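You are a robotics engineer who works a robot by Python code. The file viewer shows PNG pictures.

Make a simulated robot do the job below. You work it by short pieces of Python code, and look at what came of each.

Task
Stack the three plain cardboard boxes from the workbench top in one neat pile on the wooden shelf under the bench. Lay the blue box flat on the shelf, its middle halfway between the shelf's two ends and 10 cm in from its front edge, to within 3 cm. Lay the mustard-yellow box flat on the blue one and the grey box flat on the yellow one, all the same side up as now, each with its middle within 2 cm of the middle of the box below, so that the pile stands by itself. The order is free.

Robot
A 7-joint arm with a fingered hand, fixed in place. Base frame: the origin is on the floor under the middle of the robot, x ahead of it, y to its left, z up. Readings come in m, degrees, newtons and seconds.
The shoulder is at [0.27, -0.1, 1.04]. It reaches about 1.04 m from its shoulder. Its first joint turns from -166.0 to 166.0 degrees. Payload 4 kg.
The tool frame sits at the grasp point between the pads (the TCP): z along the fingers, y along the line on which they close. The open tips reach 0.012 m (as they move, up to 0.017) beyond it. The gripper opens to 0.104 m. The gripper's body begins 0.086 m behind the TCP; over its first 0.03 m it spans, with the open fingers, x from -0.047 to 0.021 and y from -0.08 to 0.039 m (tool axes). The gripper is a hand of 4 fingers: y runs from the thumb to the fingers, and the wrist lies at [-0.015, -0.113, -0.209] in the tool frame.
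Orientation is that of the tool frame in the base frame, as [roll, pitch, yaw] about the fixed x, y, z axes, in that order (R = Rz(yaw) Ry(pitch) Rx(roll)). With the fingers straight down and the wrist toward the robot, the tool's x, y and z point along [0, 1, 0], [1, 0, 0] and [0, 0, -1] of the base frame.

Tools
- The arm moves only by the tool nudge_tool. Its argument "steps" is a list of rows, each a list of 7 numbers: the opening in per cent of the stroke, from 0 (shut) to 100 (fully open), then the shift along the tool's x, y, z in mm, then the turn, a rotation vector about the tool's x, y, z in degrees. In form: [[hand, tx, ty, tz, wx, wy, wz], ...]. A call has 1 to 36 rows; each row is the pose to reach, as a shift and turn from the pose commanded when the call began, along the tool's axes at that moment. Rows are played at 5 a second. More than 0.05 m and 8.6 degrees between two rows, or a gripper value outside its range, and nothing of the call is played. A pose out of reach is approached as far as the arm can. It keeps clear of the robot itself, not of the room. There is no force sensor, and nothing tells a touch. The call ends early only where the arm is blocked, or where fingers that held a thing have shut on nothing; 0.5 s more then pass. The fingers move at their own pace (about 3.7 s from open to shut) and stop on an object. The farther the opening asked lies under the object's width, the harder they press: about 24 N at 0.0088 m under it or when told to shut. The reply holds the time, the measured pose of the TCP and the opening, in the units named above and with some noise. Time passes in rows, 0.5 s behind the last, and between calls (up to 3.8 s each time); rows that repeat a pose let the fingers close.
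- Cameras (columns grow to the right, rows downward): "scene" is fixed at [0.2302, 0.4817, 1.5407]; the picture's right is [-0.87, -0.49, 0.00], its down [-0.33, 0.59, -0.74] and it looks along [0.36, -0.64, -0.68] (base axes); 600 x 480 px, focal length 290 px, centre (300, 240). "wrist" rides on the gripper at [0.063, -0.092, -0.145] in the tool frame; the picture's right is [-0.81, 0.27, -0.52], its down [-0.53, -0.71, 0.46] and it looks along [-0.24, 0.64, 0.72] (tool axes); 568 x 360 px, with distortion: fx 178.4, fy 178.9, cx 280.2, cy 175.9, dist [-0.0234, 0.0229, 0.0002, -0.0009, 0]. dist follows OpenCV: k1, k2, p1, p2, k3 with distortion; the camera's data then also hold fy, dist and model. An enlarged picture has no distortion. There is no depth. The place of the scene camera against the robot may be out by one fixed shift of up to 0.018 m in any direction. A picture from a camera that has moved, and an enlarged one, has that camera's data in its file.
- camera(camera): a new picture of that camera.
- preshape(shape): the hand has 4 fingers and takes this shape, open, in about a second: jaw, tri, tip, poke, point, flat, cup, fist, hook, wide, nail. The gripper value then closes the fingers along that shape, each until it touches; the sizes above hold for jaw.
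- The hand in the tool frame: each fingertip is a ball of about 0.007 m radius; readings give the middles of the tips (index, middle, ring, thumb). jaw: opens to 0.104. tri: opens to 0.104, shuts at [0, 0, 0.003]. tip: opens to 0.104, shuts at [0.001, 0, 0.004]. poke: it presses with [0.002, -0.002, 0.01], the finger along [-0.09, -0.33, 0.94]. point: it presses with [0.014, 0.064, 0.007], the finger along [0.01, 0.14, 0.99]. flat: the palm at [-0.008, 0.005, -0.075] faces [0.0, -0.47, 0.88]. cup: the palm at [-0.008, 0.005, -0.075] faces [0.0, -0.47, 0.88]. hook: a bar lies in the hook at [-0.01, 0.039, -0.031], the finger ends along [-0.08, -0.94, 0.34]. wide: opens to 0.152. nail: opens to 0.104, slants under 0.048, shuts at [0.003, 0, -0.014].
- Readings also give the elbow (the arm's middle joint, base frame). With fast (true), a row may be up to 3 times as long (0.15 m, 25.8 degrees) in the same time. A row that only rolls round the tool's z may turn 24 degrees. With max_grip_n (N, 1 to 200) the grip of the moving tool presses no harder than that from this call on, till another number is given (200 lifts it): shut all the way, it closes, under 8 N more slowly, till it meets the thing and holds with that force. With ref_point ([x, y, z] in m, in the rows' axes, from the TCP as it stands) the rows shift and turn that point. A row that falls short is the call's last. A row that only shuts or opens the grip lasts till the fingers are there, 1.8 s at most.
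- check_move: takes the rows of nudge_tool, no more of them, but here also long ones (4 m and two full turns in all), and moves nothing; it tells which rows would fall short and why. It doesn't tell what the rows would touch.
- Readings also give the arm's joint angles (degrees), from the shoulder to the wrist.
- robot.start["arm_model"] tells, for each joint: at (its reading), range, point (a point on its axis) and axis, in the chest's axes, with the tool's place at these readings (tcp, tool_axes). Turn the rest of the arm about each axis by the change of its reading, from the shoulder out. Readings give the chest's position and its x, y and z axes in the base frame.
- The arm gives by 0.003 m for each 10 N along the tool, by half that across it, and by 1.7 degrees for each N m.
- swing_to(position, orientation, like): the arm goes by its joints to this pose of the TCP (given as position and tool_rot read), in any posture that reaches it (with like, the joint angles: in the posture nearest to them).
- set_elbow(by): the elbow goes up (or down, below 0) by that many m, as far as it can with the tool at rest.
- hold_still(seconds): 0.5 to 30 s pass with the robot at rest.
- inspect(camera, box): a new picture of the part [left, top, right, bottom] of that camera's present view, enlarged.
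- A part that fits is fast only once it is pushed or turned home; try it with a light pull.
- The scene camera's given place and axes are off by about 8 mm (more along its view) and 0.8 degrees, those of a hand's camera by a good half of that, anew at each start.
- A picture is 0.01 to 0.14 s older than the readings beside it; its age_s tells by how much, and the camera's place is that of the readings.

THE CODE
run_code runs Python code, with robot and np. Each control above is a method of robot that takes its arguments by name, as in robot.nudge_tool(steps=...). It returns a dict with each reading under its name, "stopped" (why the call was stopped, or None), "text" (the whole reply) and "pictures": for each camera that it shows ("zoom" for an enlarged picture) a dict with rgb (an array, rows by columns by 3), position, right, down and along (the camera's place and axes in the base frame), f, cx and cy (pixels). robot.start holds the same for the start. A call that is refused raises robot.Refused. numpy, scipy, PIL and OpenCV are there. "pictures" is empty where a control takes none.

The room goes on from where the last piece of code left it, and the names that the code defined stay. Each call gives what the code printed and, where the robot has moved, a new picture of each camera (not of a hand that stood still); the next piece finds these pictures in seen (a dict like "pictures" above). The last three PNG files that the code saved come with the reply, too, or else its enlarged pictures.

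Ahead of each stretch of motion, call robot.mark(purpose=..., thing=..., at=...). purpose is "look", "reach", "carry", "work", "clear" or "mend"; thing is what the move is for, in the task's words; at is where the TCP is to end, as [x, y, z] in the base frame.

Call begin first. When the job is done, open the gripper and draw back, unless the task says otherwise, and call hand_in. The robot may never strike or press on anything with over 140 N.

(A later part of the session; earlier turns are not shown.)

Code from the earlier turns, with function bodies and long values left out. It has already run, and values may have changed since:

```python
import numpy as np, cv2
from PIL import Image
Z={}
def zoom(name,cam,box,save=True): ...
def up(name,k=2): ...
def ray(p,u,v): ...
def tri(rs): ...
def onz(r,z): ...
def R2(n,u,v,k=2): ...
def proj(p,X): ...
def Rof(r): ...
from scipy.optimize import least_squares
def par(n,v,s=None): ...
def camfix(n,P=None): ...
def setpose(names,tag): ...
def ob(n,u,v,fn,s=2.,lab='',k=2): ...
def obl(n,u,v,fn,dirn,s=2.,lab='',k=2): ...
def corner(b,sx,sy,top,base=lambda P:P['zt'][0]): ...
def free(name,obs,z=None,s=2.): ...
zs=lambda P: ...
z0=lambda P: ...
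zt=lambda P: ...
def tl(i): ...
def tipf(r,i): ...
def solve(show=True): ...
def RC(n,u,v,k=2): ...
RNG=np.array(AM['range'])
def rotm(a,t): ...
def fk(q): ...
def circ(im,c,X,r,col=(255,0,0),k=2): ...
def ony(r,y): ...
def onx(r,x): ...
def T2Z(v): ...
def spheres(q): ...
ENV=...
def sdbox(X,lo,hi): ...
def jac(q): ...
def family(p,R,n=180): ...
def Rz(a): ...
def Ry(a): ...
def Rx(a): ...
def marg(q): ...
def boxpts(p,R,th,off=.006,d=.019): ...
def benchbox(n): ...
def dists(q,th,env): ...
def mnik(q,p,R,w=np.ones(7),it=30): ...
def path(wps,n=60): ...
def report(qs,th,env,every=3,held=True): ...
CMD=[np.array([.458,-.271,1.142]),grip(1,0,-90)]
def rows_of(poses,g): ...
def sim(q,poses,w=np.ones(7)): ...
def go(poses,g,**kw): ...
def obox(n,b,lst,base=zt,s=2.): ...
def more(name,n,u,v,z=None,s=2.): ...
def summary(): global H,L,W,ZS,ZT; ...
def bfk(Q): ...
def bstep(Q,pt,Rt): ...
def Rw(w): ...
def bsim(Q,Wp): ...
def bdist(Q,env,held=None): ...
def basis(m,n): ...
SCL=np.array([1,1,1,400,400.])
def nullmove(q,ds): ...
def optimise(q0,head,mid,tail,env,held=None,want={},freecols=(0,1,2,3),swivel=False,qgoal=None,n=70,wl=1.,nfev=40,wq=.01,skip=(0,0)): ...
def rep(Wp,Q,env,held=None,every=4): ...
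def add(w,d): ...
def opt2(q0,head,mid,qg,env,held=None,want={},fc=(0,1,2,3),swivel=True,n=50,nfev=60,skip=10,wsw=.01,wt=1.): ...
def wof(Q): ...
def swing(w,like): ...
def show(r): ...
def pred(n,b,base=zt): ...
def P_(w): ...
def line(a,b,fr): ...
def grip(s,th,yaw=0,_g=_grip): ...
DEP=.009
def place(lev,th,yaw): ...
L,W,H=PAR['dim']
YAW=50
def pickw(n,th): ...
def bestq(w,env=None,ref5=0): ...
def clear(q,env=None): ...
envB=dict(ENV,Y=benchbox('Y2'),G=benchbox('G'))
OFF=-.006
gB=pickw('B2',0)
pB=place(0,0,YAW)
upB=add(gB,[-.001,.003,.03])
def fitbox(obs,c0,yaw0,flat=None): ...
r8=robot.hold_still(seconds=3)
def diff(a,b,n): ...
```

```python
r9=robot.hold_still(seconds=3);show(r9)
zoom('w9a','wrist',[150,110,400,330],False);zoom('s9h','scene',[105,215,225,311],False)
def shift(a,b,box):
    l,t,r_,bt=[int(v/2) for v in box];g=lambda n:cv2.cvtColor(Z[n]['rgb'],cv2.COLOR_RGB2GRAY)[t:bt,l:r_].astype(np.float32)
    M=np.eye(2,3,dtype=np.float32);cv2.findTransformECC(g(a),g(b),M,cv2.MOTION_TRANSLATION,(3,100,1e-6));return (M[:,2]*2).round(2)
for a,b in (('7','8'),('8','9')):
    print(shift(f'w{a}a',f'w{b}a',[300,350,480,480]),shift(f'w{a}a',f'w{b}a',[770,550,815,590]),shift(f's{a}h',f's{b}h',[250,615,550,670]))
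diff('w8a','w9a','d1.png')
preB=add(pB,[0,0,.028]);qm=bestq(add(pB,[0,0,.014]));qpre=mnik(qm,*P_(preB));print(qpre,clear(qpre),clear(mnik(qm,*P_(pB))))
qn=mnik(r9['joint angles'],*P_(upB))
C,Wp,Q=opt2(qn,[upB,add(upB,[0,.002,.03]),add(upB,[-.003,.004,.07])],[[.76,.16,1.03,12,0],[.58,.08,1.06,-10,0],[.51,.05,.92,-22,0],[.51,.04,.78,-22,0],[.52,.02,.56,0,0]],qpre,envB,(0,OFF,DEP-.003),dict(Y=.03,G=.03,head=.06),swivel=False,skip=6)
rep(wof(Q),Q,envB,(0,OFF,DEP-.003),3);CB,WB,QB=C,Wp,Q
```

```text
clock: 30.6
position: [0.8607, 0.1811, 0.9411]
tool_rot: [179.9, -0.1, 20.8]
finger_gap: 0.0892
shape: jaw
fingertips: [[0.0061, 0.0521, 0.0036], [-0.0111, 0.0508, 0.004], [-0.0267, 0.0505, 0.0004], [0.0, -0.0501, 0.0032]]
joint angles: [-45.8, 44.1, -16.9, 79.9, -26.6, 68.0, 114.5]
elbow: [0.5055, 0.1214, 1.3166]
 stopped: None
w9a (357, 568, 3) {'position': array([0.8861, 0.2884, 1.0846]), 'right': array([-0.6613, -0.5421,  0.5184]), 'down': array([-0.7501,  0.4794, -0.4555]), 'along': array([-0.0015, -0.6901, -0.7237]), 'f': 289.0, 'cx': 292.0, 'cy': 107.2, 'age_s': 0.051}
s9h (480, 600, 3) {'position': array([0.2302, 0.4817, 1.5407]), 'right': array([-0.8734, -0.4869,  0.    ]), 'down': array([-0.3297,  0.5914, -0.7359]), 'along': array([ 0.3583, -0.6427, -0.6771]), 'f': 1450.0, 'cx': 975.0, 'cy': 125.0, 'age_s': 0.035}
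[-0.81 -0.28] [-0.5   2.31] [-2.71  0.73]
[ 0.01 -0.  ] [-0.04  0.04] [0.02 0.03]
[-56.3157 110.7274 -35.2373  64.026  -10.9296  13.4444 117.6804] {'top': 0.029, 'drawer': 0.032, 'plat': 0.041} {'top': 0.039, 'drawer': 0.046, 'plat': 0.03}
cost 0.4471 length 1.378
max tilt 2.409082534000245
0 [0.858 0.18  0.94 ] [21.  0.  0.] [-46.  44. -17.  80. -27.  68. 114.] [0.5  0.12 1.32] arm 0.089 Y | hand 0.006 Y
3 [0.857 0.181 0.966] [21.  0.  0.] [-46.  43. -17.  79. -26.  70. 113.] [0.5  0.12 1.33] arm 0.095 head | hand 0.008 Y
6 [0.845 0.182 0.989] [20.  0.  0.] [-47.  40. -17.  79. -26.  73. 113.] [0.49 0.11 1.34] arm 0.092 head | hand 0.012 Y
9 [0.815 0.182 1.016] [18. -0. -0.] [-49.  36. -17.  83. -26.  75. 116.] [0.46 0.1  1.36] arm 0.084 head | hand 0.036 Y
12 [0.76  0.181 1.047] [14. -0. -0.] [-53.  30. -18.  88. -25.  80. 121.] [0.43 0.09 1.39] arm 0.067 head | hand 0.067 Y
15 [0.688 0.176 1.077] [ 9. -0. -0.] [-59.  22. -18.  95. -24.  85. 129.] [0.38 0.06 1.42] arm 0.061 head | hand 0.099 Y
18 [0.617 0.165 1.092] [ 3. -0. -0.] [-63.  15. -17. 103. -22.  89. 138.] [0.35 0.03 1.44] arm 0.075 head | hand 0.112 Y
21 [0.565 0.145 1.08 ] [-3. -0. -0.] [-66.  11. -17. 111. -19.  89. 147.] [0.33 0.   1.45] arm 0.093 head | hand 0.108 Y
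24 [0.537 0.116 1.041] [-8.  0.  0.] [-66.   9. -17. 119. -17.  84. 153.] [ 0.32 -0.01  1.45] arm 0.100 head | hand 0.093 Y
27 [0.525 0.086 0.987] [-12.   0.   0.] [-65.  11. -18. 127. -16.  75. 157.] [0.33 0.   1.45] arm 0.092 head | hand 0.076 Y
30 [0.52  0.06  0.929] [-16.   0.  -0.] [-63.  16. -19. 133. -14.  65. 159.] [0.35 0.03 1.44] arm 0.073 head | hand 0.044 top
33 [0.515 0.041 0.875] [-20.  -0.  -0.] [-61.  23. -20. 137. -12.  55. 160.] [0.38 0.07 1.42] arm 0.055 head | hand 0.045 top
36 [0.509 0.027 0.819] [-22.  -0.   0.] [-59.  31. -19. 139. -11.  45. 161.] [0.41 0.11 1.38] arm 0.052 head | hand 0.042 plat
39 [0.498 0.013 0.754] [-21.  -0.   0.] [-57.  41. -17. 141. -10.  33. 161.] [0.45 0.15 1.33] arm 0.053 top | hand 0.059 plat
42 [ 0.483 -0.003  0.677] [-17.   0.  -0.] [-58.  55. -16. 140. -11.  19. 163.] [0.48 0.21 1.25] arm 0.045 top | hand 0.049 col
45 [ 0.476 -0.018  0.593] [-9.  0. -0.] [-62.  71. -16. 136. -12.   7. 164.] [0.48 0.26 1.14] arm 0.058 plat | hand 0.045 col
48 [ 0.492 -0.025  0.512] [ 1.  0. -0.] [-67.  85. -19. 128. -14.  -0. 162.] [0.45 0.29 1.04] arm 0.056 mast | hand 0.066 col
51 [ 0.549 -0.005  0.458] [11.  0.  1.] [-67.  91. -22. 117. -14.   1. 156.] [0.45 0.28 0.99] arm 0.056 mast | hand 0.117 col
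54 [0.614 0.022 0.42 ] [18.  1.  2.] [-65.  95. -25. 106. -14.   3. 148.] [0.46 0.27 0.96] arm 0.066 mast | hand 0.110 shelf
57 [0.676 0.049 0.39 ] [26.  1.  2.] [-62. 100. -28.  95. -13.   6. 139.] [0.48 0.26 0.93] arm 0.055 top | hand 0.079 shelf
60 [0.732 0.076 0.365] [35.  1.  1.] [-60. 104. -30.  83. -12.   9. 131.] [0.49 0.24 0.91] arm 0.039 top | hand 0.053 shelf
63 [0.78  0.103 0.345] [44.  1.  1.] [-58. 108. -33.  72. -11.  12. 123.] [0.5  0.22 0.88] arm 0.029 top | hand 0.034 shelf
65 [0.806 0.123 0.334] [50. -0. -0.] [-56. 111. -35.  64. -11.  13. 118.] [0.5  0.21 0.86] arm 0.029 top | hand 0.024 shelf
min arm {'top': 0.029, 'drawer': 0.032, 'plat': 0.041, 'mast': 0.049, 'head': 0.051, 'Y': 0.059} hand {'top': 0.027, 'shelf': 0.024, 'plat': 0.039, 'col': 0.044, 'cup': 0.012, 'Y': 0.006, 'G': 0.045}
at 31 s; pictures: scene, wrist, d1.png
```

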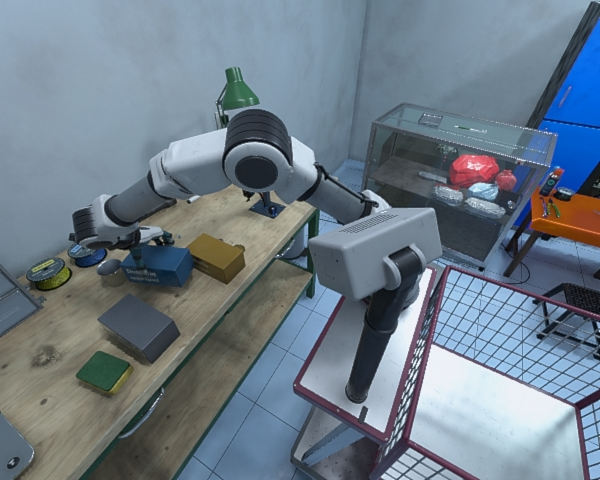

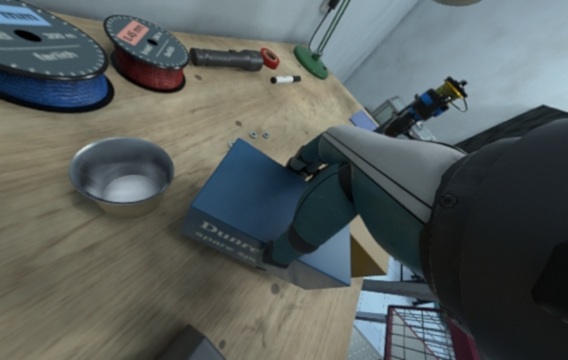

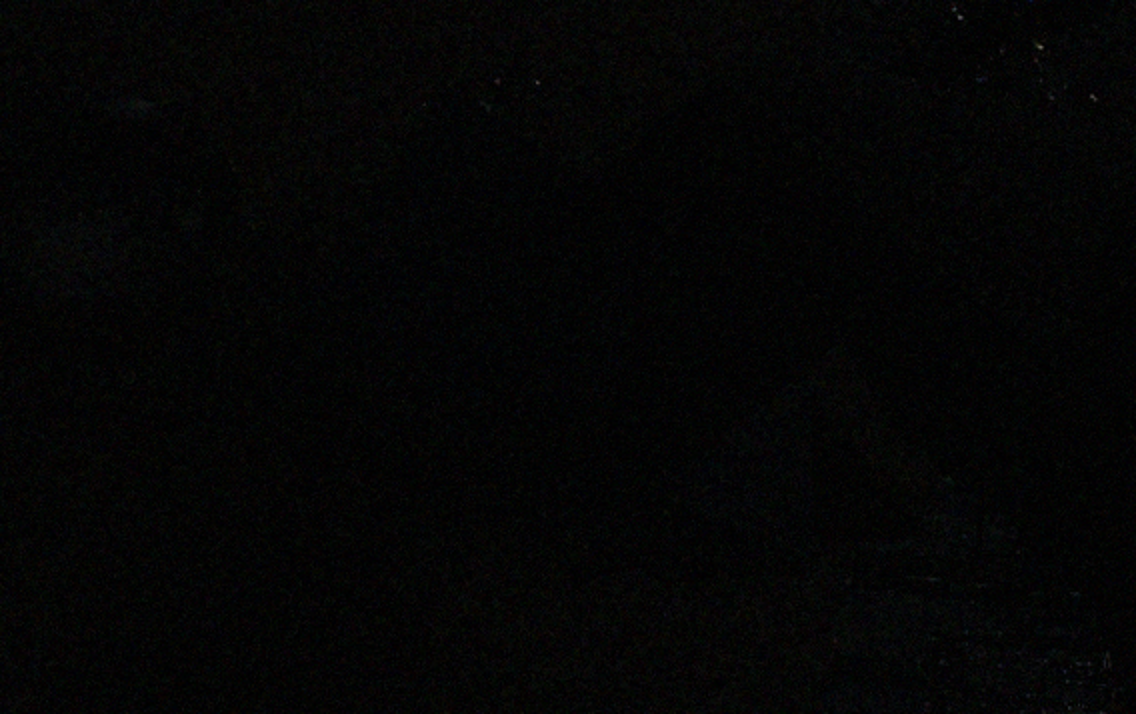

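```python
JM=np.array([10,2,10,8,15,12,22])
def opt2(q0,head,mid,qg,env,held=None,want={},fc=(0,1,2,3),swivel=True,n=44,m=24,nfev=60,skip=10,wsw=.01,wt=1.,wl=6,zmax=1.03,jm=.02):
    head,mid=[np.array(a,float) for a in (head,mid)];Bs=basis(len(head)+len(mid),n);fc=list(fc)
    wa=np.array([want.get(k,.06) for k in env]);f=np.linspace(0,1,m+1)[1:,None]
    def build(X):
        M=np.tile(mid,(len(X),1,1));M[:,:,fc]=X[:,1:].reshape(len(X),len(mid),-1)*SCL[fc]
        C=np.concatenate([np.tile(head,(len(X),1,1)),M],1);Wp=Bs@C
        Q=bsim(nullmove(q0,X[:,0]*100) if swivel else np.tile(np.array(q0,float),(len(X),1)),Wp)
        return C,Wp,np.concatenate([Q,Q[:,-1:]*(1-f)+qg*f],1)
    mask=np.ones(n+m);mask[:skip]=0;mask[-3:]=0
    def res(X):
        C,Wp,Q=build(X);Da,Dh=bdist(Q,env,held);N=len(X);p,R=bfk(Q.reshape(-1,7))[:2];p=p.reshape(N,-1,3)
        r=[6*np.maximum(wa-Da,0)[:,:-4],14*np.maximum(np.minimum(wa,.045)-Dh,0)*mask[:,None],
           jm*np.maximum(JM-np.minimum(Q-RNG[:,0],RNG[:,1]-Q),0),4*np.maximum(p[...,2]-zmax,0),
           np.diff(p,axis=1)*wl,np.diff(p,2,axis=1)*8,np.diff(Wp/SCL,2,axis=1)*12,np.diff(Wp[...,3:],axis=1)*.015,np.radians(np.diff(Q,axis=1))*.8,X[:,:1]*wsw]
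        if held: r.append(wt*(R@grip(1,held[0])[2])[:,:2])
        return np.concatenate([a.reshape(N,-1) for a in r],1)
    def J(x):
        Rr=res(np.vstack([x,x+1e-5*np.eye(len(x))]));return ((Rr[1:]-Rr[0])/1e-5).T
    so=least_squares(lambda x:res(x[None])[0],np.r_[0,(mid[:,fc]/SCL[fc]).ravel()],J,max_nfev=nfev,x_scale=.02)
    C,Wp,Q=build(so.x[None]);p,R=bfk(Q[0])[:2]
    print('cost',round(so.cost,4),'length',np.linalg.norm(np.diff(p,axis=0),axis=1).sum().round(3))
    if held: print('max tilt',np.degrees(np.arccos((R@grip(1,held[0])[2])[:,2].min())))
    return C[0],Wp[0],Q[0]
ENV['col']=([.1,-.26,.2],[.32,.26,.82]);envB=dict(ENV,Y=benchbox('Y2'),G=benchbox('G'))
held=(0,OFF,DEP-.003)
C,Wp,Q=opt2(qn,[upB,add(upB,[0,.002,.025]),add(upB,[-.003,.004,.065])],[[.74,.16,1.03,12,0],[.55,.09,1.03,-5,0],[.51,.05,.9,-12,0],[.51,.04,.76,-12,0],[.52,.02,.6,0,0]],qpre,envB,held,dict(Y=.03,G=.03,head=.06,cup=.02),swivel=False,skip=6)
rep(wof(Q),Q,envB,held,3);CB,WB,QB=C,Wp,Q
def timed(C,vmax=.04,wmax=7.,acc=.012,v0=0,v1=0):
    Wd=basis(len(C),600)@C if C.shape[0]<30 else C
    ds=np.maximum(np.linalg.norm(np.diff(Wd[:,:3],axis=0),axis=1),np.linalg.norm(np.diff(Wd[:,3:],axis=0),axis=1)*vmax/wmax)+1e-9
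    s=np.r_[0,np.cumsum(ds)];T=np.gradient(Wd[:,:3],s,axis=0);k=np.linalg.norm(np.gradient(T,s,axis=0),axis=1)
    v=np.minimum(vmax,np.sqrt(1.5*acc/np.maximum(k,1e-6)));v[0]=v0;v[-1]=v1
    for i in range(1,len(v)): v[i]=min(v[i],np.sqrt(v[i-1]**2+2*acc*ds[i-1]))
    for i in range(len(v)-2,-1,-1): v[i]=min(v[i],np.sqrt(v[i+1]**2+2*acc*ds[i]))
    t=np.r_[0,np.cumsum(2*ds/(v[1:]+v[:-1]))];n=int(np.ceil(t[-1]));tt=np.linspace(0,t[-1],n+1)[1:]
    return np.column_stack([np.interp(tt,t,Wd[:,j]) for j in range(Wd.shape[1])])
rowsB=timed(CB);print(len(rowsB))
print(robot.check_move(steps=rows_of([P_(w) for w in rowsB],83))['text'])
print(sim(qn,[P_(w) for w in rowsB])[-1].round(1),QB[43].round(1))
for dq in (-5,5):
    Qx=bsim(nullmove(qn,[dq]),WB[None])[0];rep(WB,Qx,envB,held,100)
```

```text
cost 1.2202 length 1.296
max tilt 1.2768799133318216
0 [0.858 0.18  0.94 ] [21.  0.  0.] [-46.  44. -17.  80. -27.  68. 114.] [0.5  0.12 1.32] arm 0.090 Y | hand 0.006 Y
3 [0.857 0.182 0.964] [21.  0.  0.] [-46.  43. -17.  79. -26.  70. 113.] [0.5  0.12 1.33] arm 0.096 head | hand 0.008 Y
6 [0.845 0.186 0.983] [19. -0.  0.] [-47.  41. -17.  79. -26.  73. 114.] [0.49 0.12 1.33] arm 0.092 head | hand 0.014 Y
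9 [0.817 0.194 0.995] [15. -0. -0.] [-49.  39. -17.  81. -25.  76. 118.] [0.47 0.12 1.35] arm 0.085 head | hand 0.030 Y
12 [0.767 0.205 0.999] [ 9. -0. -0.] [-53.  36. -18.  85. -22.  80. 126.] [0.45 0.12 1.36] arm 0.070 head | hand 0.030 G
15 [0.706 0.211 0.998] [ 3. -0. -0.] [-58.  33. -18.  92. -19.  81. 135.] [0.42 0.11 1.38] arm 0.053 head | hand 0.031 G
18 [0.645 0.199 0.991] [ 1.  0. -0.] [-62.  27. -17. 102. -18.  79. 141.] [0.39 0.1  1.4 ] arm 0.044 head | hand 0.041 G
21 [0.593 0.167 0.98 ] [ 3.  0. -0.] [-65.  21. -17. 113. -20.  74. 145.] [0.36 0.07 1.42] arm 0.050 head | hand 0.028 Y
24 [0.553 0.122 0.96 ] [ 3. -0.  0.] [-67.  17. -17. 125. -21.  69. 149.] [0.34 0.04 1.43] arm 0.066 head | hand 0.049 top
27 [0.529 0.076 0.926] [-4.  0.  0.] [-65.  17. -18. 133. -20.  62. 155.] [0.35 0.04 1.43] arm 0.067 head | hand 0.041 top
30 [0.517 0.033 0.877] [-18.   0.  -0.] [-61.  22. -21. 138. -14.  54. 159.] [0.38 0.06 1.42] arm 0.056 head | hand 0.043 top
33 [ 0.511 -0.006  0.812] [-29.  -0.   0.] [-54.  32. -21. 141.  -8.  43. 159.] [0.43 0.1  1.38] arm 0.056 Y | hand 0.044 plat
36 [ 0.501 -0.041  0.73 ] [-26.   0.  -0.] [-51.  46. -20. 143.  -9.  25. 158.] [0.49 0.15 1.31] arm 0.029 top | hand 0.073 plat
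39 [ 0.493 -0.069  0.641] [-11.   0.  -0.] [-57.  66. -23. 143. -14.   4. 157.] [0.5  0.23 1.18] arm 0.045 top | hand 0.081 col
42 [ 0.501 -0.083  0.559] [ 7.  0. -0.] [-67.  85. -25. 138. -15. -12. 155.] [0.45 0.29 1.04] arm 0.054 mast | hand 0.091 col
45 [ 0.54 -0.07  0.51] [15.  0.  0.] [-68.  91. -27. 130. -14. -12. 151.] [0.44 0.29 1.  ] arm 0.050 mast | hand 0.127 col
48 [ 0.585 -0.046  0.474] [19.  0.  1.] [-67.  94. -28. 121. -14.  -9. 146.] [0.45 0.28 0.98] arm 0.057 mast | hand 0.167 drawer
51 [ 0.628 -0.022  0.443] [24.  1.  1.] [-65.  96. -29. 112. -13.  -5. 142.] [0.46 0.27 0.96] arm 0.065 mast | hand 0.133 shelf
54 [0.669 0.003 0.415] [29.  1.  1.] [-63.  99. -30. 103. -13.  -2. 137.] [0.47 0.26 0.94] arm 0.059 plat | hand 0.105 shelf
57 [0.707 0.029 0.391] [34.  1.  1.] [-62. 102. -31.  94. -12.   2. 133.] [0.48 0.25 0.92] arm 0.046 top | hand 0.080 shelf
60 [0.742 0.056 0.37 ] [39.  1.  1.] [-60. 104. -33.  85. -12.   5. 128.] [0.49 0.24 0.9 ] arm 0.037 top | hand 0.059 shelf
63 [0.772 0.084 0.353] [43.  0.  0.] [-58. 107. -34.  76. -12.   9. 124.] [0.5  0.23 0.88] arm 0.030 top | hand 0.042 shelf
66 [0.798 0.113 0.338] [48.  0.  0.] [-57. 110. -35.  67. -11.  12. 119.] [0.5  0.21 0.87] arm 0.029 top | hand 0.028 shelf
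67 [0.806 0.123 0.334] [50. -0. -0.] [-56. 111. -35.  64. -11.  13. 118.] [0.5  0.21 0.86] arm 0.029 top | hand 0.024 shelf
min arm {'top': 0.024, 'drawer': 0.032, 'plat': 0.041, 'mast': 0.045, 'head': 0.044, 'Y': 0.045} hand {'top': 0.027, 'shelf': 0.024, 'plat': 0.044, 'cup': 0.012, 'Y': 0.006, 'G': 0.03}
27
every row is in reach
fingertips at the last pose, as now bent (base frame): [[0.526, -0.134, 0.532], [0.509, -0.137, 0.532], [0.494, -0.14, 0.536], [0.5, -0.035, 0.533]]
[-69.4  89.2 -26.2 135.6 -14.8 -14.6 153.8] [-69.4  89.2 -26.2 135.6 -14.7 -14.6 153.6]
0 [0.859 0.18  0.94 ] [21.  0.] [-48.  45. -20.  80. -24.  67. 113.] [0.5  0.13 1.31] arm 0.090 Y | hand 0.006 Y
43 [ 0.51  -0.084  0.536] [11.  0.] [-69.  89. -26. 136. -11. -14. 149.] [0.44 0.29 1.01] arm 0.049 mast | hand 0.098 col
min arm {'top': 0.024, 'plat': 0.054, 'mast': 0.049, 'head': 0.035, 'Y': 0.045} hand {'top': 0.027, 'plat': 0.044, 'cup': 0.012, 'Y': 0.006, 'G': 0.03}
0 [0.859 0.18  0.94 ] [21.  0.] [-44.  44. -13.  80. -29.  68. 116.] [0.51 0.12 1.32] arm 0.090 Y | hand 0.006 Y
43 [ 0.51  -0.084  0.536] [11.  0.] [-70.  90. -27. 136. -18. -15. 158.] [0.43 0.29 1.01] arm 0.041 mast | hand 0.098 col
min arm {'top': 0.024, 'plat': 0.047, 'mast': 0.041, 'head': 0.052, 'Y': 0.045} hand {'top': 0.027, 'plat': 0.044, 'cup': 0.012, 'Y': 0.006, 'G': 0.03}
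at 31 s; pictures: scene, wrist
```

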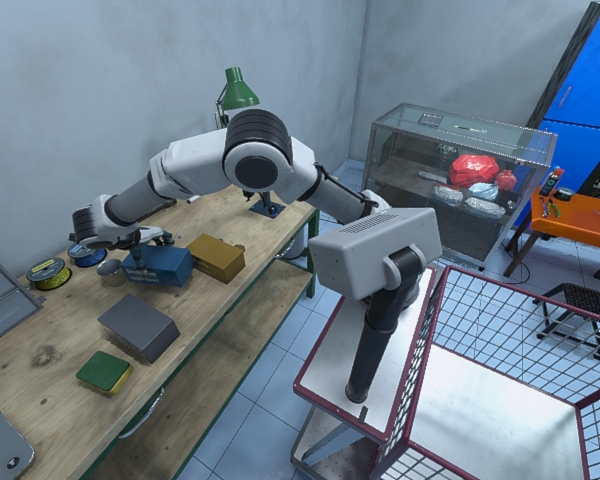

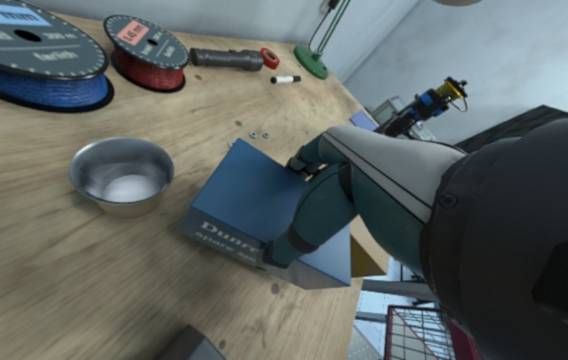

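```python
JM=np.array([10,2,10,9,15,12,8]);RES=[]
for ya,ze in [(-5,.66),(8,.66)]:
    C,Wp,Q=opt2(qn,[upB,add(upB,[0,.002,.025]),add(upB,[-.003,.004,.07])],[[.74,.16,1.025,15,0],[.55,.1,1.03,ya+3,0],[.515,.075,.92,ya,0],[.515,.07,.79,ya,0],[.53,.05,ze,ya,0]],qpre,envB,held,dict(Y=.035,G=.03,head=.055,cup=.02),fc=(0,1,2),swivel=False,skip=6,n=40,m=28,zmax=1.04)
    rep(wof(Q),Q,envB,held,3);RES.append((C,Wp,Q))
```

```text
cost 1.1063 length 1.309
max tilt 3.6186369174448596
0 [0.858 0.18  0.94 ] [21.  0.  0.] [-46.  44. -17.  80. -27.  68. 114.] [0.5  0.12 1.32] arm 0.090 Y | hand 0.006 Y
3 [0.856 0.182 0.968] [21.  0.  0.] [-46.  42. -17.  79. -26.  70. 113.] [0.5  0.12 1.33] arm 0.095 head | hand 0.008 Y
6 [0.84  0.186 0.992] [20.  0. -0.] [-47.  40. -17.  80. -26.  73. 113.] [0.48 0.11 1.34] arm 0.090 head | hand 0.017 Y
9 [0.801 0.194 1.012] [19. -0. -0.] [-51.  35. -17.  84. -27.  75. 117.] [0.45 0.11 1.36] arm 0.078 head | hand 0.038 Y
12 [0.738 0.203 1.025] [17. -0. -0.] [-56.  30. -17.  92. -26.  77. 123.] [0.42 0.1  1.39] arm 0.059 head | hand 0.047 G
15 [0.666 0.2   1.024] [14. -0. -0.] [-61.  24. -16. 101. -25.  78. 132.] [0.38 0.08 1.41] arm 0.051 head | hand 0.049 G
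18 [0.602 0.176 1.004] [ 9. -0. -0.] [-65.  20. -16. 112. -23.  76. 141.] [0.36 0.06 1.43] arm 0.057 head | hand 0.047 Y
21 [0.554 0.137 0.965] [4. 0. 0.] [-67.  17. -16. 122. -21.  70. 149.] [0.34 0.05 1.43] arm 0.063 head | hand 0.051 Y
24 [0.528 0.099 0.913] [-0. -0.  0.] [-66.  19. -16. 131. -20.  61. 155.] [0.35 0.06 1.43] arm 0.056 head | hand 0.043 top
27 [0.522 0.068 0.849] [-3. -0.  0.] [-64.  27. -17. 137. -20.  49. 158.] [0.38 0.1  1.4 ] arm 0.039 head | hand 0.047 top
30 [0.521 0.041 0.773] [-4.  0. -0.] [-62.  39. -18. 139. -21.  35. 160.] [0.42 0.15 1.35] arm 0.038 head | hand 0.054 top
33 [0.509 0.012 0.684] [-5.  0. -0.] [-62.  54. -18. 139. -22.  19. 165.] [0.45 0.22 1.26] arm 0.038 top | hand 0.101 col
36 [ 0.485 -0.016  0.591] [-5. -0.  0.] [-63.  71. -18. 136. -21.   6. 169.] [0.47 0.26 1.14] arm 0.056 head | hand 0.076 col
39 [ 0.459 -0.032  0.513] [-5. -0.  0.] [-66.  85. -15. 131. -18.  -1. 172.] [0.45 0.28 1.04] arm 0.048 plat | hand 0.050 col
42 [ 0.501 -0.015  0.482] [-0.  0.  1.] [-65.  87. -17. 123. -17.   1. 166.] [0.46 0.28 1.02] arm 0.066 mast | hand 0.096 col
45 [0.545 0.001 0.454] [5. 1. 2.] [-64.  90. -20. 116. -16.   2. 160.] [0.47 0.27 1.  ] arm 0.071 mast | hand 0.136 col
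48 [0.588 0.016 0.429] [10.  1.  3.] [-63.  93. -22. 109. -15.   4. 155.] [0.48 0.27 0.98] arm 0.074 mast | hand 0.124 shelf
51 [0.63  0.032 0.408] [16.  2.  3.] [-62.  96. -24. 102. -15.   5. 149.] [0.48 0.26 0.96] arm 0.062 top | hand 0.098 shelf
54 [0.67  0.047 0.39 ] [22.  2.  3.] [-61.  99. -26.  95. -14.   7. 143.] [0.49 0.25 0.94] arm 0.048 top | hand 0.079 shelf
57 [0.708 0.063 0.374] [28.  2.  2.] [-60. 101. -28.  88. -13.   8. 137.] [0.49 0.24 0.92] arm 0.038 top | hand 0.062 shelf
60 [0.742 0.08  0.361] [34.  2.  2.] [-59. 104. -30.  81. -13.  10. 131.] [0.5  0.23 0.9 ] arm 0.030 top | hand 0.047 shelf
63 [0.773 0.097 0.349] [41.  1.  1.] [-58. 107. -32.  74. -12.  11. 125.] [0.5  0.22 0.88] arm 0.027 top | hand 0.036 shelf
66 [0.798 0.116 0.338] [48.  0.  0.] [-57. 110. -35.  66. -11.  13. 120.] [0.5  0.21 0.87] arm 0.028 top | hand 0.027 shelf
67 [0.806 0.123 0.334] [50. -0. -0.] [-56. 111. -35.  64. -11.  13. 118.] [0.5  0.21 0.86] arm 0.029 top | hand 0.024 shelf
min arm {'top': 0.027, 'drawer': 0.032, 'plat': 0.041, 'head': 0.036} hand {'top': 0.027, 'shelf': 0.024, 'col': 0.05, 'cup': 0.012, 'Y': 0.006, 'G': 0.043}
cost 1.2425 length 1.232
max tilt 2.591953495426285
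0 [0.858 0.18  0.94 ] [21.  0.  0.] [-46.  44. -17.  80. -27.  68. 114.] [0.5  0.12 1.32] arm 0.090 Y | hand 0.006 Y
3 [0.856 0.182 0.968] [21.  0.  0.] [-46.  42. -17.  79. -26.  70. 113.] [0.5  0.12 1.33] arm 0.095 head | hand 0.008 Y
6 [0.842 0.186 0.993] [20.  0. -0.] [-47.  40. -17.  80. -26.  73. 113.] [0.48 0.11 1.34] arm 0.091 head | hand 0.017 Y
9 [0.806 0.192 1.014] [19. -0. -0.] [-50.  36. -17.  83. -26.  75. 116.] [0.46 0.11 1.36] arm 0.080 head | hand 0.039 Y
12 [0.748 0.199 1.029] [18. -0. -0.] [-55.  30. -17.  90. -26.  77. 121.] [0.42 0.1  1.39] arm 0.062 head | hand 0.052 G
15 [0.68  0.196 1.03 ] [16.  0. -0.] [-60.  24. -16. 100. -26.  77. 129.] [0.38 0.08 1.41] arm 0.053 head | hand 0.055 G
18 [0.613 0.175 1.011] [14.  0. -0.] [-65.  19. -15. 111. -26.  75. 137.] [0.35 0.05 1.43] arm 0.060 head | hand 0.055 Y
21 [0.558 0.143 0.975] [12.  0. -0.] [-67.  16. -15. 123. -25.  69. 145.] [0.34 0.04 1.44] arm 0.070 head | hand 0.044 Y
24 [0.525 0.111 0.931] [11. -0.  0.] [-68.  16. -14. 132. -26.  61. 151.] [0.34 0.04 1.44] arm 0.060 head | hand 0.042 top
27 [0.519 0.088 0.878] [10. -0.  0.] [-68.  22. -15. 137. -27.  52. 155.] [0.35 0.07 1.42] arm 0.046 head | hand 0.046 top
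30 [0.527 0.075 0.805] [ 9.  0. -0.] [-66.  33. -16. 138. -29.  39. 159.] [0.39 0.14 1.37] arm 0.027 head | hand 0.038 top
33 [0.538 0.069 0.698] [ 8.  0. -0.] [-65.  51. -17. 134. -31.  26. 165.] [0.43 0.22 1.28] arm 0.014 head | hand 0.086 drawer
36 [0.538 0.067 0.575] [ 8. -0.  0.] [-66.  70. -16. 124. -30.  17. 170.] [0.45 0.27 1.15] arm 0.043 head | hand 0.128 col
39 [0.517 0.063 0.477] [ 8. -0.  0.] [-68.  84. -14. 115. -28.  13. 174.] [0.44 0.29 1.04] arm 0.051 mast | hand 0.107 col
42 [0.553 0.073 0.455] [11.  0.  1.] [-67.  87. -17. 110. -26.  13. 168.] [0.45 0.29 1.02] arm 0.056 mast | hand 0.141 col
45 [0.59  0.08  0.436] [15.  1.  1.] [-66.  90. -19. 104. -24.  13. 162.] [0.46 0.28 1.  ] arm 0.062 mast | hand 0.129 shelf
48 [0.626 0.087 0.418] [19.  1.  2.] [-64.  93. -21.  99. -22.  13. 156.] [0.47 0.27 0.98] arm 0.068 mast | hand 0.108 shelf
51 [0.66  0.093 0.402] [23.  2.  2.] [-63.  96. -23.  93. -21.  13. 150.] [0.47 0.27 0.96] arm 0.061 top | hand 0.091 shelf
54 [0.693 0.098 0.387] [27.  2.  2.] [-62.  99. -26.  88. -19.  13. 144.] [0.48 0.26 0.94] arm 0.047 top | hand 0.076 shelf
57 [0.724 0.103 0.374] [32.  2.  2.] [-61. 101. -28.  82. -17.  13. 138.] [0.49 0.25 0.92] arm 0.038 top | hand 0.061 shelf
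60 [0.752 0.109 0.362] [37.  2.  1.] [-59. 104. -30.  77. -15.  13. 132.] [0.49 0.24 0.9 ] arm 0.032 top | hand 0.048 shelf
63 [0.778 0.114 0.35 ] [43.  1.  1.] [-58. 107. -32.  71. -13.  13. 126.] [0.5  0.22 0.88] arm 0.027 top | hand 0.038 shelf
66 [0.799 0.12  0.338] [48.  0.  0.] [-57. 110. -34.  66. -12.  13. 120.] [0.5  0.21 0.87] arm 0.028 top | hand 0.028 shelf
67 [0.806 0.123 0.334] [50. -0. -0.] [-56. 111. -35.  64. -11.  13. 118.] [0.5  0.21 0.86] arm 0.029 top | hand 0.024 shelf
min arm {'top': 0.027, 'drawer': 0.032, 'plat': 0.041, 'mast': 0.051, 'head': 0.014} hand {'top': 0.027, 'shelf': 0.024, 'plat': 0.056, 'cup': 0.012, 'Y': 0.006, 'G': 0.045}
at 31 s; pictures: none, as the robot has not moved
```

```python
JM=np.array([10,2,10,8,15,12,12])
def opt2(q0,head,mid,qg,env,held=None,want={},fc=(0,1,2,3),swivel=True,n=40,m=28,nfev=60,skip=10,wsw=.01,wt=1.,wl=3,zmax=1.04,jm=.02,wy=.012):
    head,mid=[np.array(a,float) for a in (head,mid)];Bs=basis(len(head)+len(mid),n);fc=list(fc)
    wa=np.array([want.get(k,.055) for k in env]);f=np.linspace(0,1,m+1)[1:,None]
    def build(X):
        M=np.tile(mid,(len(X),1,1));M[:,:,fc]=X[:,1:].reshape(len(X),len(mid),-1)*SCL[fc]
        C=np.concatenate([np.tile(head,(len(X),1,1)),M],1);Wp=Bs@C
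        Q=bsim(nullmove(q0,X[:,0]*100) if swivel else np.tile(np.array(q0,float),(len(X),1)),Wp)
        return C,Wp,np.concatenate([Q,Q[:,-1:]*(1-f)+qg*f],1)
    mask=np.ones(n+m);mask[:skip]=0;mask[-3:]=0
    def res(X):
        C,Wp,Q=build(X);Da,Dh=bdist(Q,env,held);N=len(X);p,R=bfk(Q.reshape(-1,7))[:2];p=p.reshape(N,-1,3)
        r=[9*np.maximum(wa-Da,0)[:,:-4],14*np.maximum(np.minimum(wa,.045)-Dh,0)*mask[:,None],
           jm*np.maximum(JM-np.minimum(Q-RNG[:,0],RNG[:,1]-Q),0),4*np.maximum(p[...,2]-zmax,0),50*(C[:,-1,2]-mid[-1,2]),
           np.diff(p,axis=1)*wl,np.diff(p,2,axis=1)*8,np.diff(Wp/SCL,2,axis=1)*12,np.diff(Wp[...,3:],axis=1)*wy,np.radians(np.diff(Q,axis=1))*.6,X[:,:1]*wsw]
        if held: r.append(wt*(R@grip(1,held[0])[2])[:,:2])
        return np.concatenate([a.reshape(N,-1) for a in r],1)
    def J(x):
        Rr=res(np.vstack([x,x+1e-5*np.eye(len(x))]));return ((Rr[1:]-Rr[0])/1e-5).T
    so=least_squares(lambda x:res(x[None])[0],np.r_[0,(mid[:,fc]/SCL[fc]).ravel()],J,max_nfev=nfev,x_scale=.02)
    C,Wp,Q=build(so.x[None]);p,R=bfk(Q[0])[:2]
    print('cost',round(so.cost,4),'length',np.linalg.norm(np.diff(p,axis=0),axis=1).sum().round(3))
    if held: print('max tilt',np.degrees(np.arccos((R@grip(1,held[0])[2])[:,2].min())))
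    return C[0],Wp[0],Q[0]
RES=[]
for ya,ze in [(-10,.74),(-10,.66)]:
    C,Wp,Q=opt2(qn,[upB,add(upB,[0,.002,.025]),add(upB,[-.003,.004,.07])],[[.74,.16,1.025,15,0],[.55,.1,1.03,ya+3,0],[.515,.075,.92,ya,0],[.515,.07,.82,ya,0],[.52,.05,ze,ya,0]],qpre,envB,held,dict(Y=.035,G=.03,head=.055,cup=.02),swivel=False,skip=6)
    rep(wof(Q),Q,envB,held,3);RES.append((C,Wp,Q))
```

```text
cost 1.1687 length 1.659
max tilt 6.409139718592396
0 [0.858 0.18  0.94 ] [21.  0.  0.] [-46.  44. -17.  80. -27.  68. 114.] [0.5  0.12 1.32] arm 0.090 Y | hand 0.006 Y
3 [0.857 0.181 0.968] [22.  0. -0.] [-46.  42. -17.  79. -27.  70. 112.] [0.5  0.12 1.33] arm 0.095 head | hand 0.006 Y
6 [0.853 0.176 0.993] [28.  0. -0.] [-46.  38. -16.  83. -30.  67. 108.] [0.48 0.1  1.35] arm 0.093 head | hand 0.012 Y
9 [0.843 0.159 1.017] [46.  0. -0.] [-45.  30. -15.  93. -36.  55.  97.] [0.45 0.06 1.39] arm 0.092 head | hand 0.035 Y
12 [0.821 0.133 1.036] [73.  0. -0.] [-39.  19. -11. 106. -41.  35.  77.] [0.41 0.   1.43] arm 0.104 head | hand 0.055 Y
15 [0.779 0.108 1.05 ] [96.  0. -0.] [-26.  10.  -2. 117. -32.  21.  45.] [ 0.37 -0.05  1.45] arm 0.130 head | hand 0.068 Y
18 [0.709 0.094 1.053] [106.   0.  -0.] [-20.   1.   4. 127. -19.  16.  25.] [ 0.31 -0.08  1.46] arm 0.143 head | hand 0.072 Y
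21 [0.631 0.102 1.042] [103.  -0.   0.] [-18.  -7.  13. 137. -35.  17.  50.] [ 0.25 -0.1   1.47] arm 0.133 head | hand 0.061 Y
24 [0.572 0.139 1.01 ] [95. -0. -0.] [-14.  -7.  33. 142. -56.  24.  90.] [ 0.25 -0.08  1.47] arm 0.086 head | hand 0.064 Y
27 [0.547 0.208 0.954] [87. -0.  0.] [-23.  11.  42. 138. -72.  43. 125.] [ 0.36 -0.03  1.45] arm 0.059 head | hand 0.064 top
30 [0.538 0.3   0.89 ] [76. -0.  0.] [-37.  31.  39. 124. -73.  60. 143.] [0.45 0.07 1.39] arm 0.054 head | hand 0.045 top
33 [0.524 0.403 0.829] [58. -0.  0.] [-50.  49.  35. 102. -65.  74. 152.] [0.47 0.18 1.29] arm 0.070 head | hand 0.044 top
36 [0.498 0.498 0.779] [38. -0.  0.] [-60.  66.  33.  72. -54.  88. 158.] [0.45 0.26 1.19] arm 0.038 head | hand 0.065 top
39 [0.468 0.565 0.739] [20. -0.  0.] [-70.  82.  32.  37. -47. 102. 161.] [0.39 0.31 1.06] arm 0.042 mast | hand 0.100 hL
42 [0.498 0.546 0.666] [23. -2.  1.] [-69.  85.  25.  40. -43.  93. 157.] [0.41 0.3  1.04] arm 0.049 mast | hand 0.090 hL
45 [0.531 0.517 0.597] [26. -3.  2.] [-67.  88.  18.  42. -39.  83. 152.] [0.42 0.3  1.01] arm 0.055 mast | hand 0.104 hL
48 [0.564 0.48  0.533] [29. -4.  3.] [-66.  91.  11.  45. -36.  74. 147.] [0.44 0.29 0.99] arm 0.062 mast | hand 0.131 drawer
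51 [0.6   0.435 0.476] [31. -4.  4.] [-64.  94.   3.  48. -32.  64. 143.] [0.45 0.28 0.97] arm 0.055 hL | hand 0.156 drawer
54 [0.636 0.383 0.427] [34. -4.  5.] [-63.  97.  -4.  51. -28.  55. 138.] [0.46 0.27 0.95] arm 0.045 hL | hand 0.108 shelf
57 [0.674 0.326 0.388] [37. -4.  5.] [-61. 101. -11.  54. -24.  45. 133.] [0.47 0.26 0.92] arm 0.036 hL | hand 0.070 shelf
60 [0.713 0.266 0.359] [40. -3.  4.] [-60. 104. -18.  57. -20.  36. 129.] [0.48 0.24 0.9 ] arm 0.044 top | hand 0.042 shelf
63 [0.753 0.204 0.341] [44. -2.  3.] [-58. 107. -26.  60. -16.  26. 124.] [0.49 0.23 0.88] arm 0.035 top | hand 0.026 shelf
66 [0.793 0.143 0.334] [48. -0.  1.] [-57. 110. -33.  63. -12.  17. 119.] [0.5  0.21 0.87] arm 0.030 top | hand 0.023 shelf
67 [0.806 0.123 0.334] [50. -0. -0.] [-56. 111. -35.  64. -11.  13. 118.] [0.5  0.21 0.86] arm 0.029 top | hand 0.024 shelf
min arm {'top': 0.029, 'drawer': 0.032, 'hL': 0.036, 'plat': 0.041, 'mast': 0.042, 'head': 0.038} hand {'top': 0.027, 'shelf': 0.023, 'hL': 0.05, 'cup': 0.012, 'Y': 0.004, 'G': 0.045}
cost 1.2186 length 1.418
max tilt 2.069552337454453
0 [0.858 0.18  0.94 ] [21.  0.  0.] [-46.  44. -17.  80. -27.  68. 114.] [0.5  0.12 1.32] arm 0.090 Y | hand 0.006 Y
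3 [0.856 0.182 0.968] [21.  0.  0.] [-46.  42. -17.  79. -26.  71. 113.] [0.5  0.12 1.33] arm 0.095 head | hand 0.008 Y
6 [0.842 0.186 0.994] [19.  0.  0.] [-47.  40. -17.  79. -26.  74. 114.] [0.48 0.11 1.34] arm 0.091 head | hand 0.019 Y
9 [0.807 0.193 1.019] [16. -0. -0.] [-50.  36. -17.  81. -25.  78. 117.] [0.46 0.11 1.36] arm 0.081 head | hand 0.045 Y
12 [0.75  0.2   1.039] [11. -0. -0.] [-55.  32. -18.  87. -24.  82. 124.] [0.43 0.1  1.38] arm 0.063 head | hand 0.064 G
15 [0.684 0.196 1.045] [ 7. -0. -0.] [-60.  26. -18.  95. -22.  84. 133.] [0.39 0.08 1.4 ] arm 0.052 head | hand 0.073 G
18 [0.62  0.171 1.028] [ 3.  0. -0.] [-63.  20. -17. 107. -21.  81. 141.] [0.36 0.06 1.43] arm 0.058 head | hand 0.055 Y
21 [0.567 0.133 0.993] [1. 0. 0.] [-66.  16. -17. 119. -20.  75. 148.] [0.34 0.03 1.44] arm 0.071 head | hand 0.042 Y
24 [0.533 0.095 0.948] [-3.  0.  0.] [-66.  16. -17. 129. -19.  67. 154.] [0.34 0.03 1.44] arm 0.072 head | hand 0.049 top
27 [0.52  0.064 0.898] [-10.   0.  -0.] [-64.  20. -18. 135. -17.  58. 158.] [0.36 0.06 1.43] arm 0.058 head | hand 0.045 top
30 [0.517 0.027 0.84 ] [-15.  -0.  -0.] [-60.  27. -20. 139. -16.  47. 159.] [0.4  0.09 1.4 ] arm 0.049 head | hand 0.045 top
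33 [ 0.514 -0.031  0.772] [-14.  -0.  -0.] [-56.  39. -22. 145. -20.  29. 159.] [0.45 0.13 1.35] arm 0.056 Y | hand 0.056 top
36 [ 0.507 -0.105  0.704] [-4.  0. -0.] [-59.  59. -33. 151. -30.   0. 159.] [0.48 0.22 1.23] arm 0.043 top | hand 0.076 hR
39 [ 0.495 -0.178  0.655] [22. -0. -0.] [-70.  95. -42. 157. -21. -46. 143.] [0.44 0.28 0.97] arm 0.017 plat | hand 0.080 col
42 [ 0.543 -0.168  0.607] [26. -1. -0.] [-68.  97. -41. 147. -20. -40. 140.] [0.45 0.28 0.96] arm 0.050 mast | hand 0.089 hR
45 [ 0.588 -0.151  0.561] [31. -1. -1.] [-67.  99. -41. 137. -19. -33. 138.] [0.46 0.27 0.95] arm 0.053 plat | hand 0.095 drawer
48 [ 0.63  -0.128  0.516] [34. -2. -1.] [-65. 100. -40. 127. -18. -27. 135.] [0.46 0.26 0.93] arm 0.049 plat | hand 0.104 drawer
51 [ 0.669 -0.098  0.475] [38. -2. -1.] [-64. 102. -39. 117. -17. -20. 132.] [0.47 0.26 0.92] arm 0.047 drawer | hand 0.138 drawer
54 [ 0.704 -0.064  0.438] [41. -2. -1.] [-63. 104. -38. 107. -16. -14. 129.] [0.48 0.25 0.91] arm 0.040 drawer | hand 0.125 shelf
57 [ 0.735 -0.026  0.405] [43. -1. -1.] [-61. 105. -38.  97. -15.  -8. 127.] [0.49 0.24 0.9 ] arm 0.040 drawer | hand 0.092 shelf
60 [0.761 0.017 0.377] [46. -1. -1.] [-60. 107. -37.  87. -14.  -1. 124.] [0.49 0.23 0.89] arm 0.034 top | hand 0.064 shelf
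63 [0.783 0.061 0.354] [48. -1. -1.] [-58. 109. -36.  77. -12.   5. 121.] [0.5  0.22 0.87] arm 0.031 top | hand 0.043 shelf
66 [0.801 0.107 0.338] [49. -0. -0.] [-57. 110. -35.  67. -11.  11. 119.] [0.5  0.21 0.86] arm 0.030 top | hand 0.028 shelf
67 [0.806 0.123 0.334] [50. -0. -0.] [-56. 111. -35.  64. -11.  13. 118.] [0.5  0.21 0.86] arm 0.029 top | hand 0.024 shelf
min arm {'top': 0.029, 'drawer': 0.032, 'plat': 0.017, 'mast': 0.044, 'head': 0.049, 'Y': 0.056} hand {'top': 0.027, 'shelf': 0.024, 'plat': 0.052, 'cup': 0.012, 'Y': 0.006, 'G': 0.045}
at 31 s; pictures: none, as the robot has not moved
```

```python
JM=np.array([10,2,10,8,15,12,11])
C,Wp,Q=opt2(qn,[upB,add(upB,[0,.002,.025]),add(upB,[-.003,.004,.07])],[[.74,.16,1.04,12,0],[.55,.1,1.05,-8,0],[.515,.05,.9,-20,0],[.5,.02,.74,-22,0],[.48,-.01,.6,-10,0],[.51,-.02,.49,5,0]],qpre,envB,held,dict(Y=.04,G=.035,head=.055,cup=.02),swivel=False,skip=6,n=50,m=20,zmax=1.04,jm=.04)
rep(wof(Q),Q,envB,held,3);CB,WB,QB=C,Wp,Q
rowsB=timed(CB,.035,6.,.01);print(len(rowsB))
print(robot.check_move(steps=rows_of([P_(w) for w in rowsB],83))['text'])
qs=np.array(sim(qn,[P_(w) for w in rowsB]));print(np.abs(np.diff(qs,axis=0)).max(0)*5)
```

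```text
cost 0.4326 length 1.332
max tilt 2.0265814671832536
0 [0.858 0.18  0.94 ] [21.  0.  0.] [-46.  44. -17.  80. -27.  68. 114.] [0.5  0.12 1.32] arm 0.090 Y | hand 0.006 Y
3 [0.857 0.182 0.967] [21.  0.  0.] [-46.  43. -17.  79. -26.  71. 113.] [0.5  0.12 1.33] arm 0.095 head | hand 0.009 Y
6 [0.845 0.187 0.992] [18.  0.  0.] [-47.  41. -17.  78. -26.  74. 114.] [0.49 0.12 1.34] arm 0.092 head | hand 0.019 Y
9 [0.817 0.196 1.017] [13. -0.  0.] [-49.  39. -18.  77. -23.  81. 118.] [0.47 0.12 1.35] arm 0.086 head | hand 0.048 Y
12 [0.769 0.207 1.038] [ 3. -0. -0.] [-53.  36. -18.  79. -20.  88. 127.] [0.45 0.12 1.36] arm 0.071 head | hand 0.064 G
15 [0.708 0.208 1.047] [-7. -0. -0.] [-57.  32. -19.  85. -15.  92. 138.] [0.42 0.11 1.38] arm 0.056 head | hand 0.072 G
18 [0.641 0.184 1.035] [-13.   0.  -0.] [-61.  26. -20.  97. -12.  89. 148.] [0.39 0.08 1.41] arm 0.049 head | hand 0.058 Y
21 [0.579 0.14  1.003] [-17.   0.  -0.] [-64.  19. -20. 113. -11.  82. 155.] [0.36 0.05 1.43] arm 0.060 head | hand 0.043 Y
24 [0.534 0.094 0.96 ] [-19.   0.   0.] [-65.  16. -20. 126. -11.  72. 159.] [0.35 0.04 1.44] arm 0.070 head | hand 0.054 top
27 [0.516 0.062 0.914] [-22.   0.  -0.] [-63.  19. -21. 133. -10.  63. 161.] [0.36 0.05 1.43] arm 0.062 head | hand 0.044 top
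30 [0.515 0.044 0.865] [-25.  -0.  -0.] [-61.  25. -21. 136.  -8.  55. 161.] [0.39 0.08 1.41] arm 0.051 head | hand 0.044 top
33 [0.511 0.034 0.813] [-27.  -0.   0.] [-58.  33. -20. 137.  -5.  46. 160.] [0.42 0.12 1.38] arm 0.052 head | hand 0.044 plat
36 [0.492 0.026 0.754] [-26.  -0.   0.] [-58.  42. -17. 139.  -4.  35. 161.] [0.45 0.16 1.33] arm 0.052 top | hand 0.056 plat
39 [0.472 0.014 0.692] [-23.   0.  -0.] [-58.  52. -15. 140.  -3.  24. 162.] [0.47 0.2  1.27] arm 0.049 top | hand 0.056 col
42 [ 0.466 -0.005  0.627] [-16.   0.  -0.] [-60.  64. -15. 138.  -5.  13. 161.] [0.48 0.24 1.19] arm 0.053 head | hand 0.052 col
45 [ 0.479 -0.029  0.563] [-8.  0. -0.] [-62.  76. -17. 134.  -8.   4. 159.] [0.48 0.27 1.1 ] arm 0.063 plat | hand 0.069 col
48 [ 0.504 -0.045  0.506] [4. 0. 0.] [-67.  87. -21. 129. -11.  -4. 156.] [0.45 0.28 1.02] arm 0.058 mast | hand 0.096 col
51 [ 0.547 -0.029  0.465] [13.  0.  1.] [-68.  92. -23. 120. -12.  -4. 151.] [0.45 0.28 0.98] arm 0.053 mast | hand 0.134 col
54 [ 0.597 -0.004  0.432] [18.  1.  1.] [-66.  96. -25. 111. -12.  -1. 146.] [0.46 0.27 0.96] arm 0.061 mast | hand 0.123 shelf
57 [0.647 0.02  0.404] [24.  1.  2.] [-64.  99. -27. 102. -11.   2. 140.] [0.47 0.26 0.94] arm 0.058 plat | hand 0.093 shelf
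60 [0.693 0.045 0.381] [30.  1.  2.] [-62. 102. -29.  92. -11.   5. 135.] [0.48 0.25 0.92] arm 0.052 top | hand 0.069 shelf
63 [0.736 0.07  0.362] [37.  1.  1.] [-60. 105. -31.  83. -11.   8. 129.] [0.49 0.24 0.9 ] arm 0.039 top | hand 0.050 shelf
66 [0.774 0.096 0.347] [43.  1.  1.] [-58. 108. -33.  73. -11.  11. 123.] [0.5  0.22 0.88] arm 0.031 top | hand 0.035 shelf
69 [0.806 0.123 0.334] [50. -0. -0.] [-56. 111. -35.  64. -11.  13. 118.] [0.5  0.21 0.86] arm 0.029 top | hand 0.024 shelf
min arm {'top': 0.029, 'drawer': 0.032, 'plat': 0.041, 'mast': 0.048, 'head': 0.049, 'Y': 0.054} hand {'top': 0.027, 'shelf': 0.024, 'plat': 0.04, 'col': 0.051, 'cup': 0.012, 'Y': 0.006, 'G': 0.045}
32
every row is in reach
fingertips at the last pose, as now bent (base frame): [[0.527, -0.096, 0.486], [0.51, -0.097, 0.486], [0.495, -0.1, 0.49], [0.505, 0.004, 0.487]]
[11.5582 30.376   8.5189 32.1573 12.6354 30.0675 30.0729]
at 31 s; pictures: scene, wrist
```

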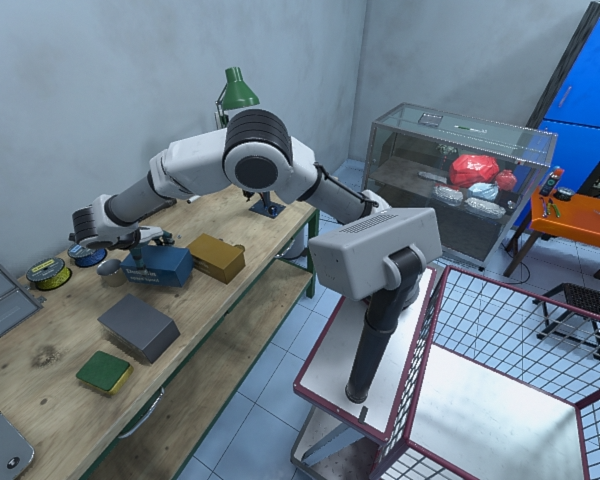

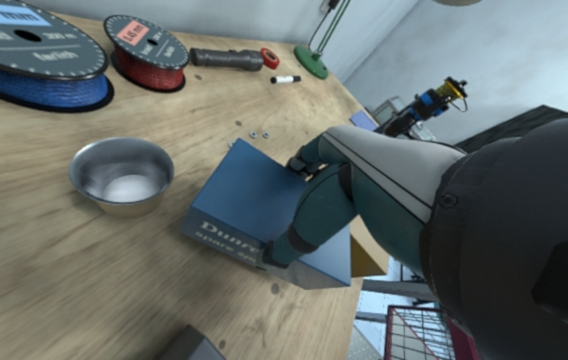

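```python
Wd=basis(len(CB),600)@CB;k=int(600*35/49)
ra=timed(Wd[:k+1],.035,6.,.01);rb=timed(Wd[k:],.035,6.,.01)
r10=go([P_(w) for w in ra],83);print('predicted',sim(qn,[P_(w) for w in ra])[-1].round(1),clear(r10['joint angles']))
zoom('w10a','wrist',[150,110,400,330]);up('w10a')
```

```text
clock: 35.6
position: [0.4977, 0.0281, 0.774]
tool_rot: [179.9, 0.1, -27.2]
finger_gap: 0.0898
shape: jaw
fingertips: [[0.0061, 0.0521, 0.0036], [-0.0103, 0.0519, 0.0039], [-0.0283, 0.0506, 0.0001], [-0.001, -0.0511, 0.003]]
joint angles: [-63.0, 39.5, -24.0, 138.6, 1.6, 39.2, 155.0]
elbow: [0.4194, 0.159, 1.3432]
joints allow a turn about the tool's z of: [120.0, -10.0]
 stopped: None
predicted [-57.8  38.6 -18.2 138.4  -3.9  39.1 160.6] {'top': 0.066, 'mast': 0.063, 'head': 0.035}
w10a (357, 568, 3) {'position': array([0.5965, 0.0815, 0.9204]), 'right': array([-0.8459,  0.1273,  0.5178]), 'down': array([-0.1487,  0.8762, -0.4584]), 'along': array([-0.5121, -0.4648, -0.7223]), 'f': 289.0, 'cx': 292.0, 'cy': 107.2, 'age_s': 0.026}
at 36 s; pictures: scene, wrist, w10a.png
```

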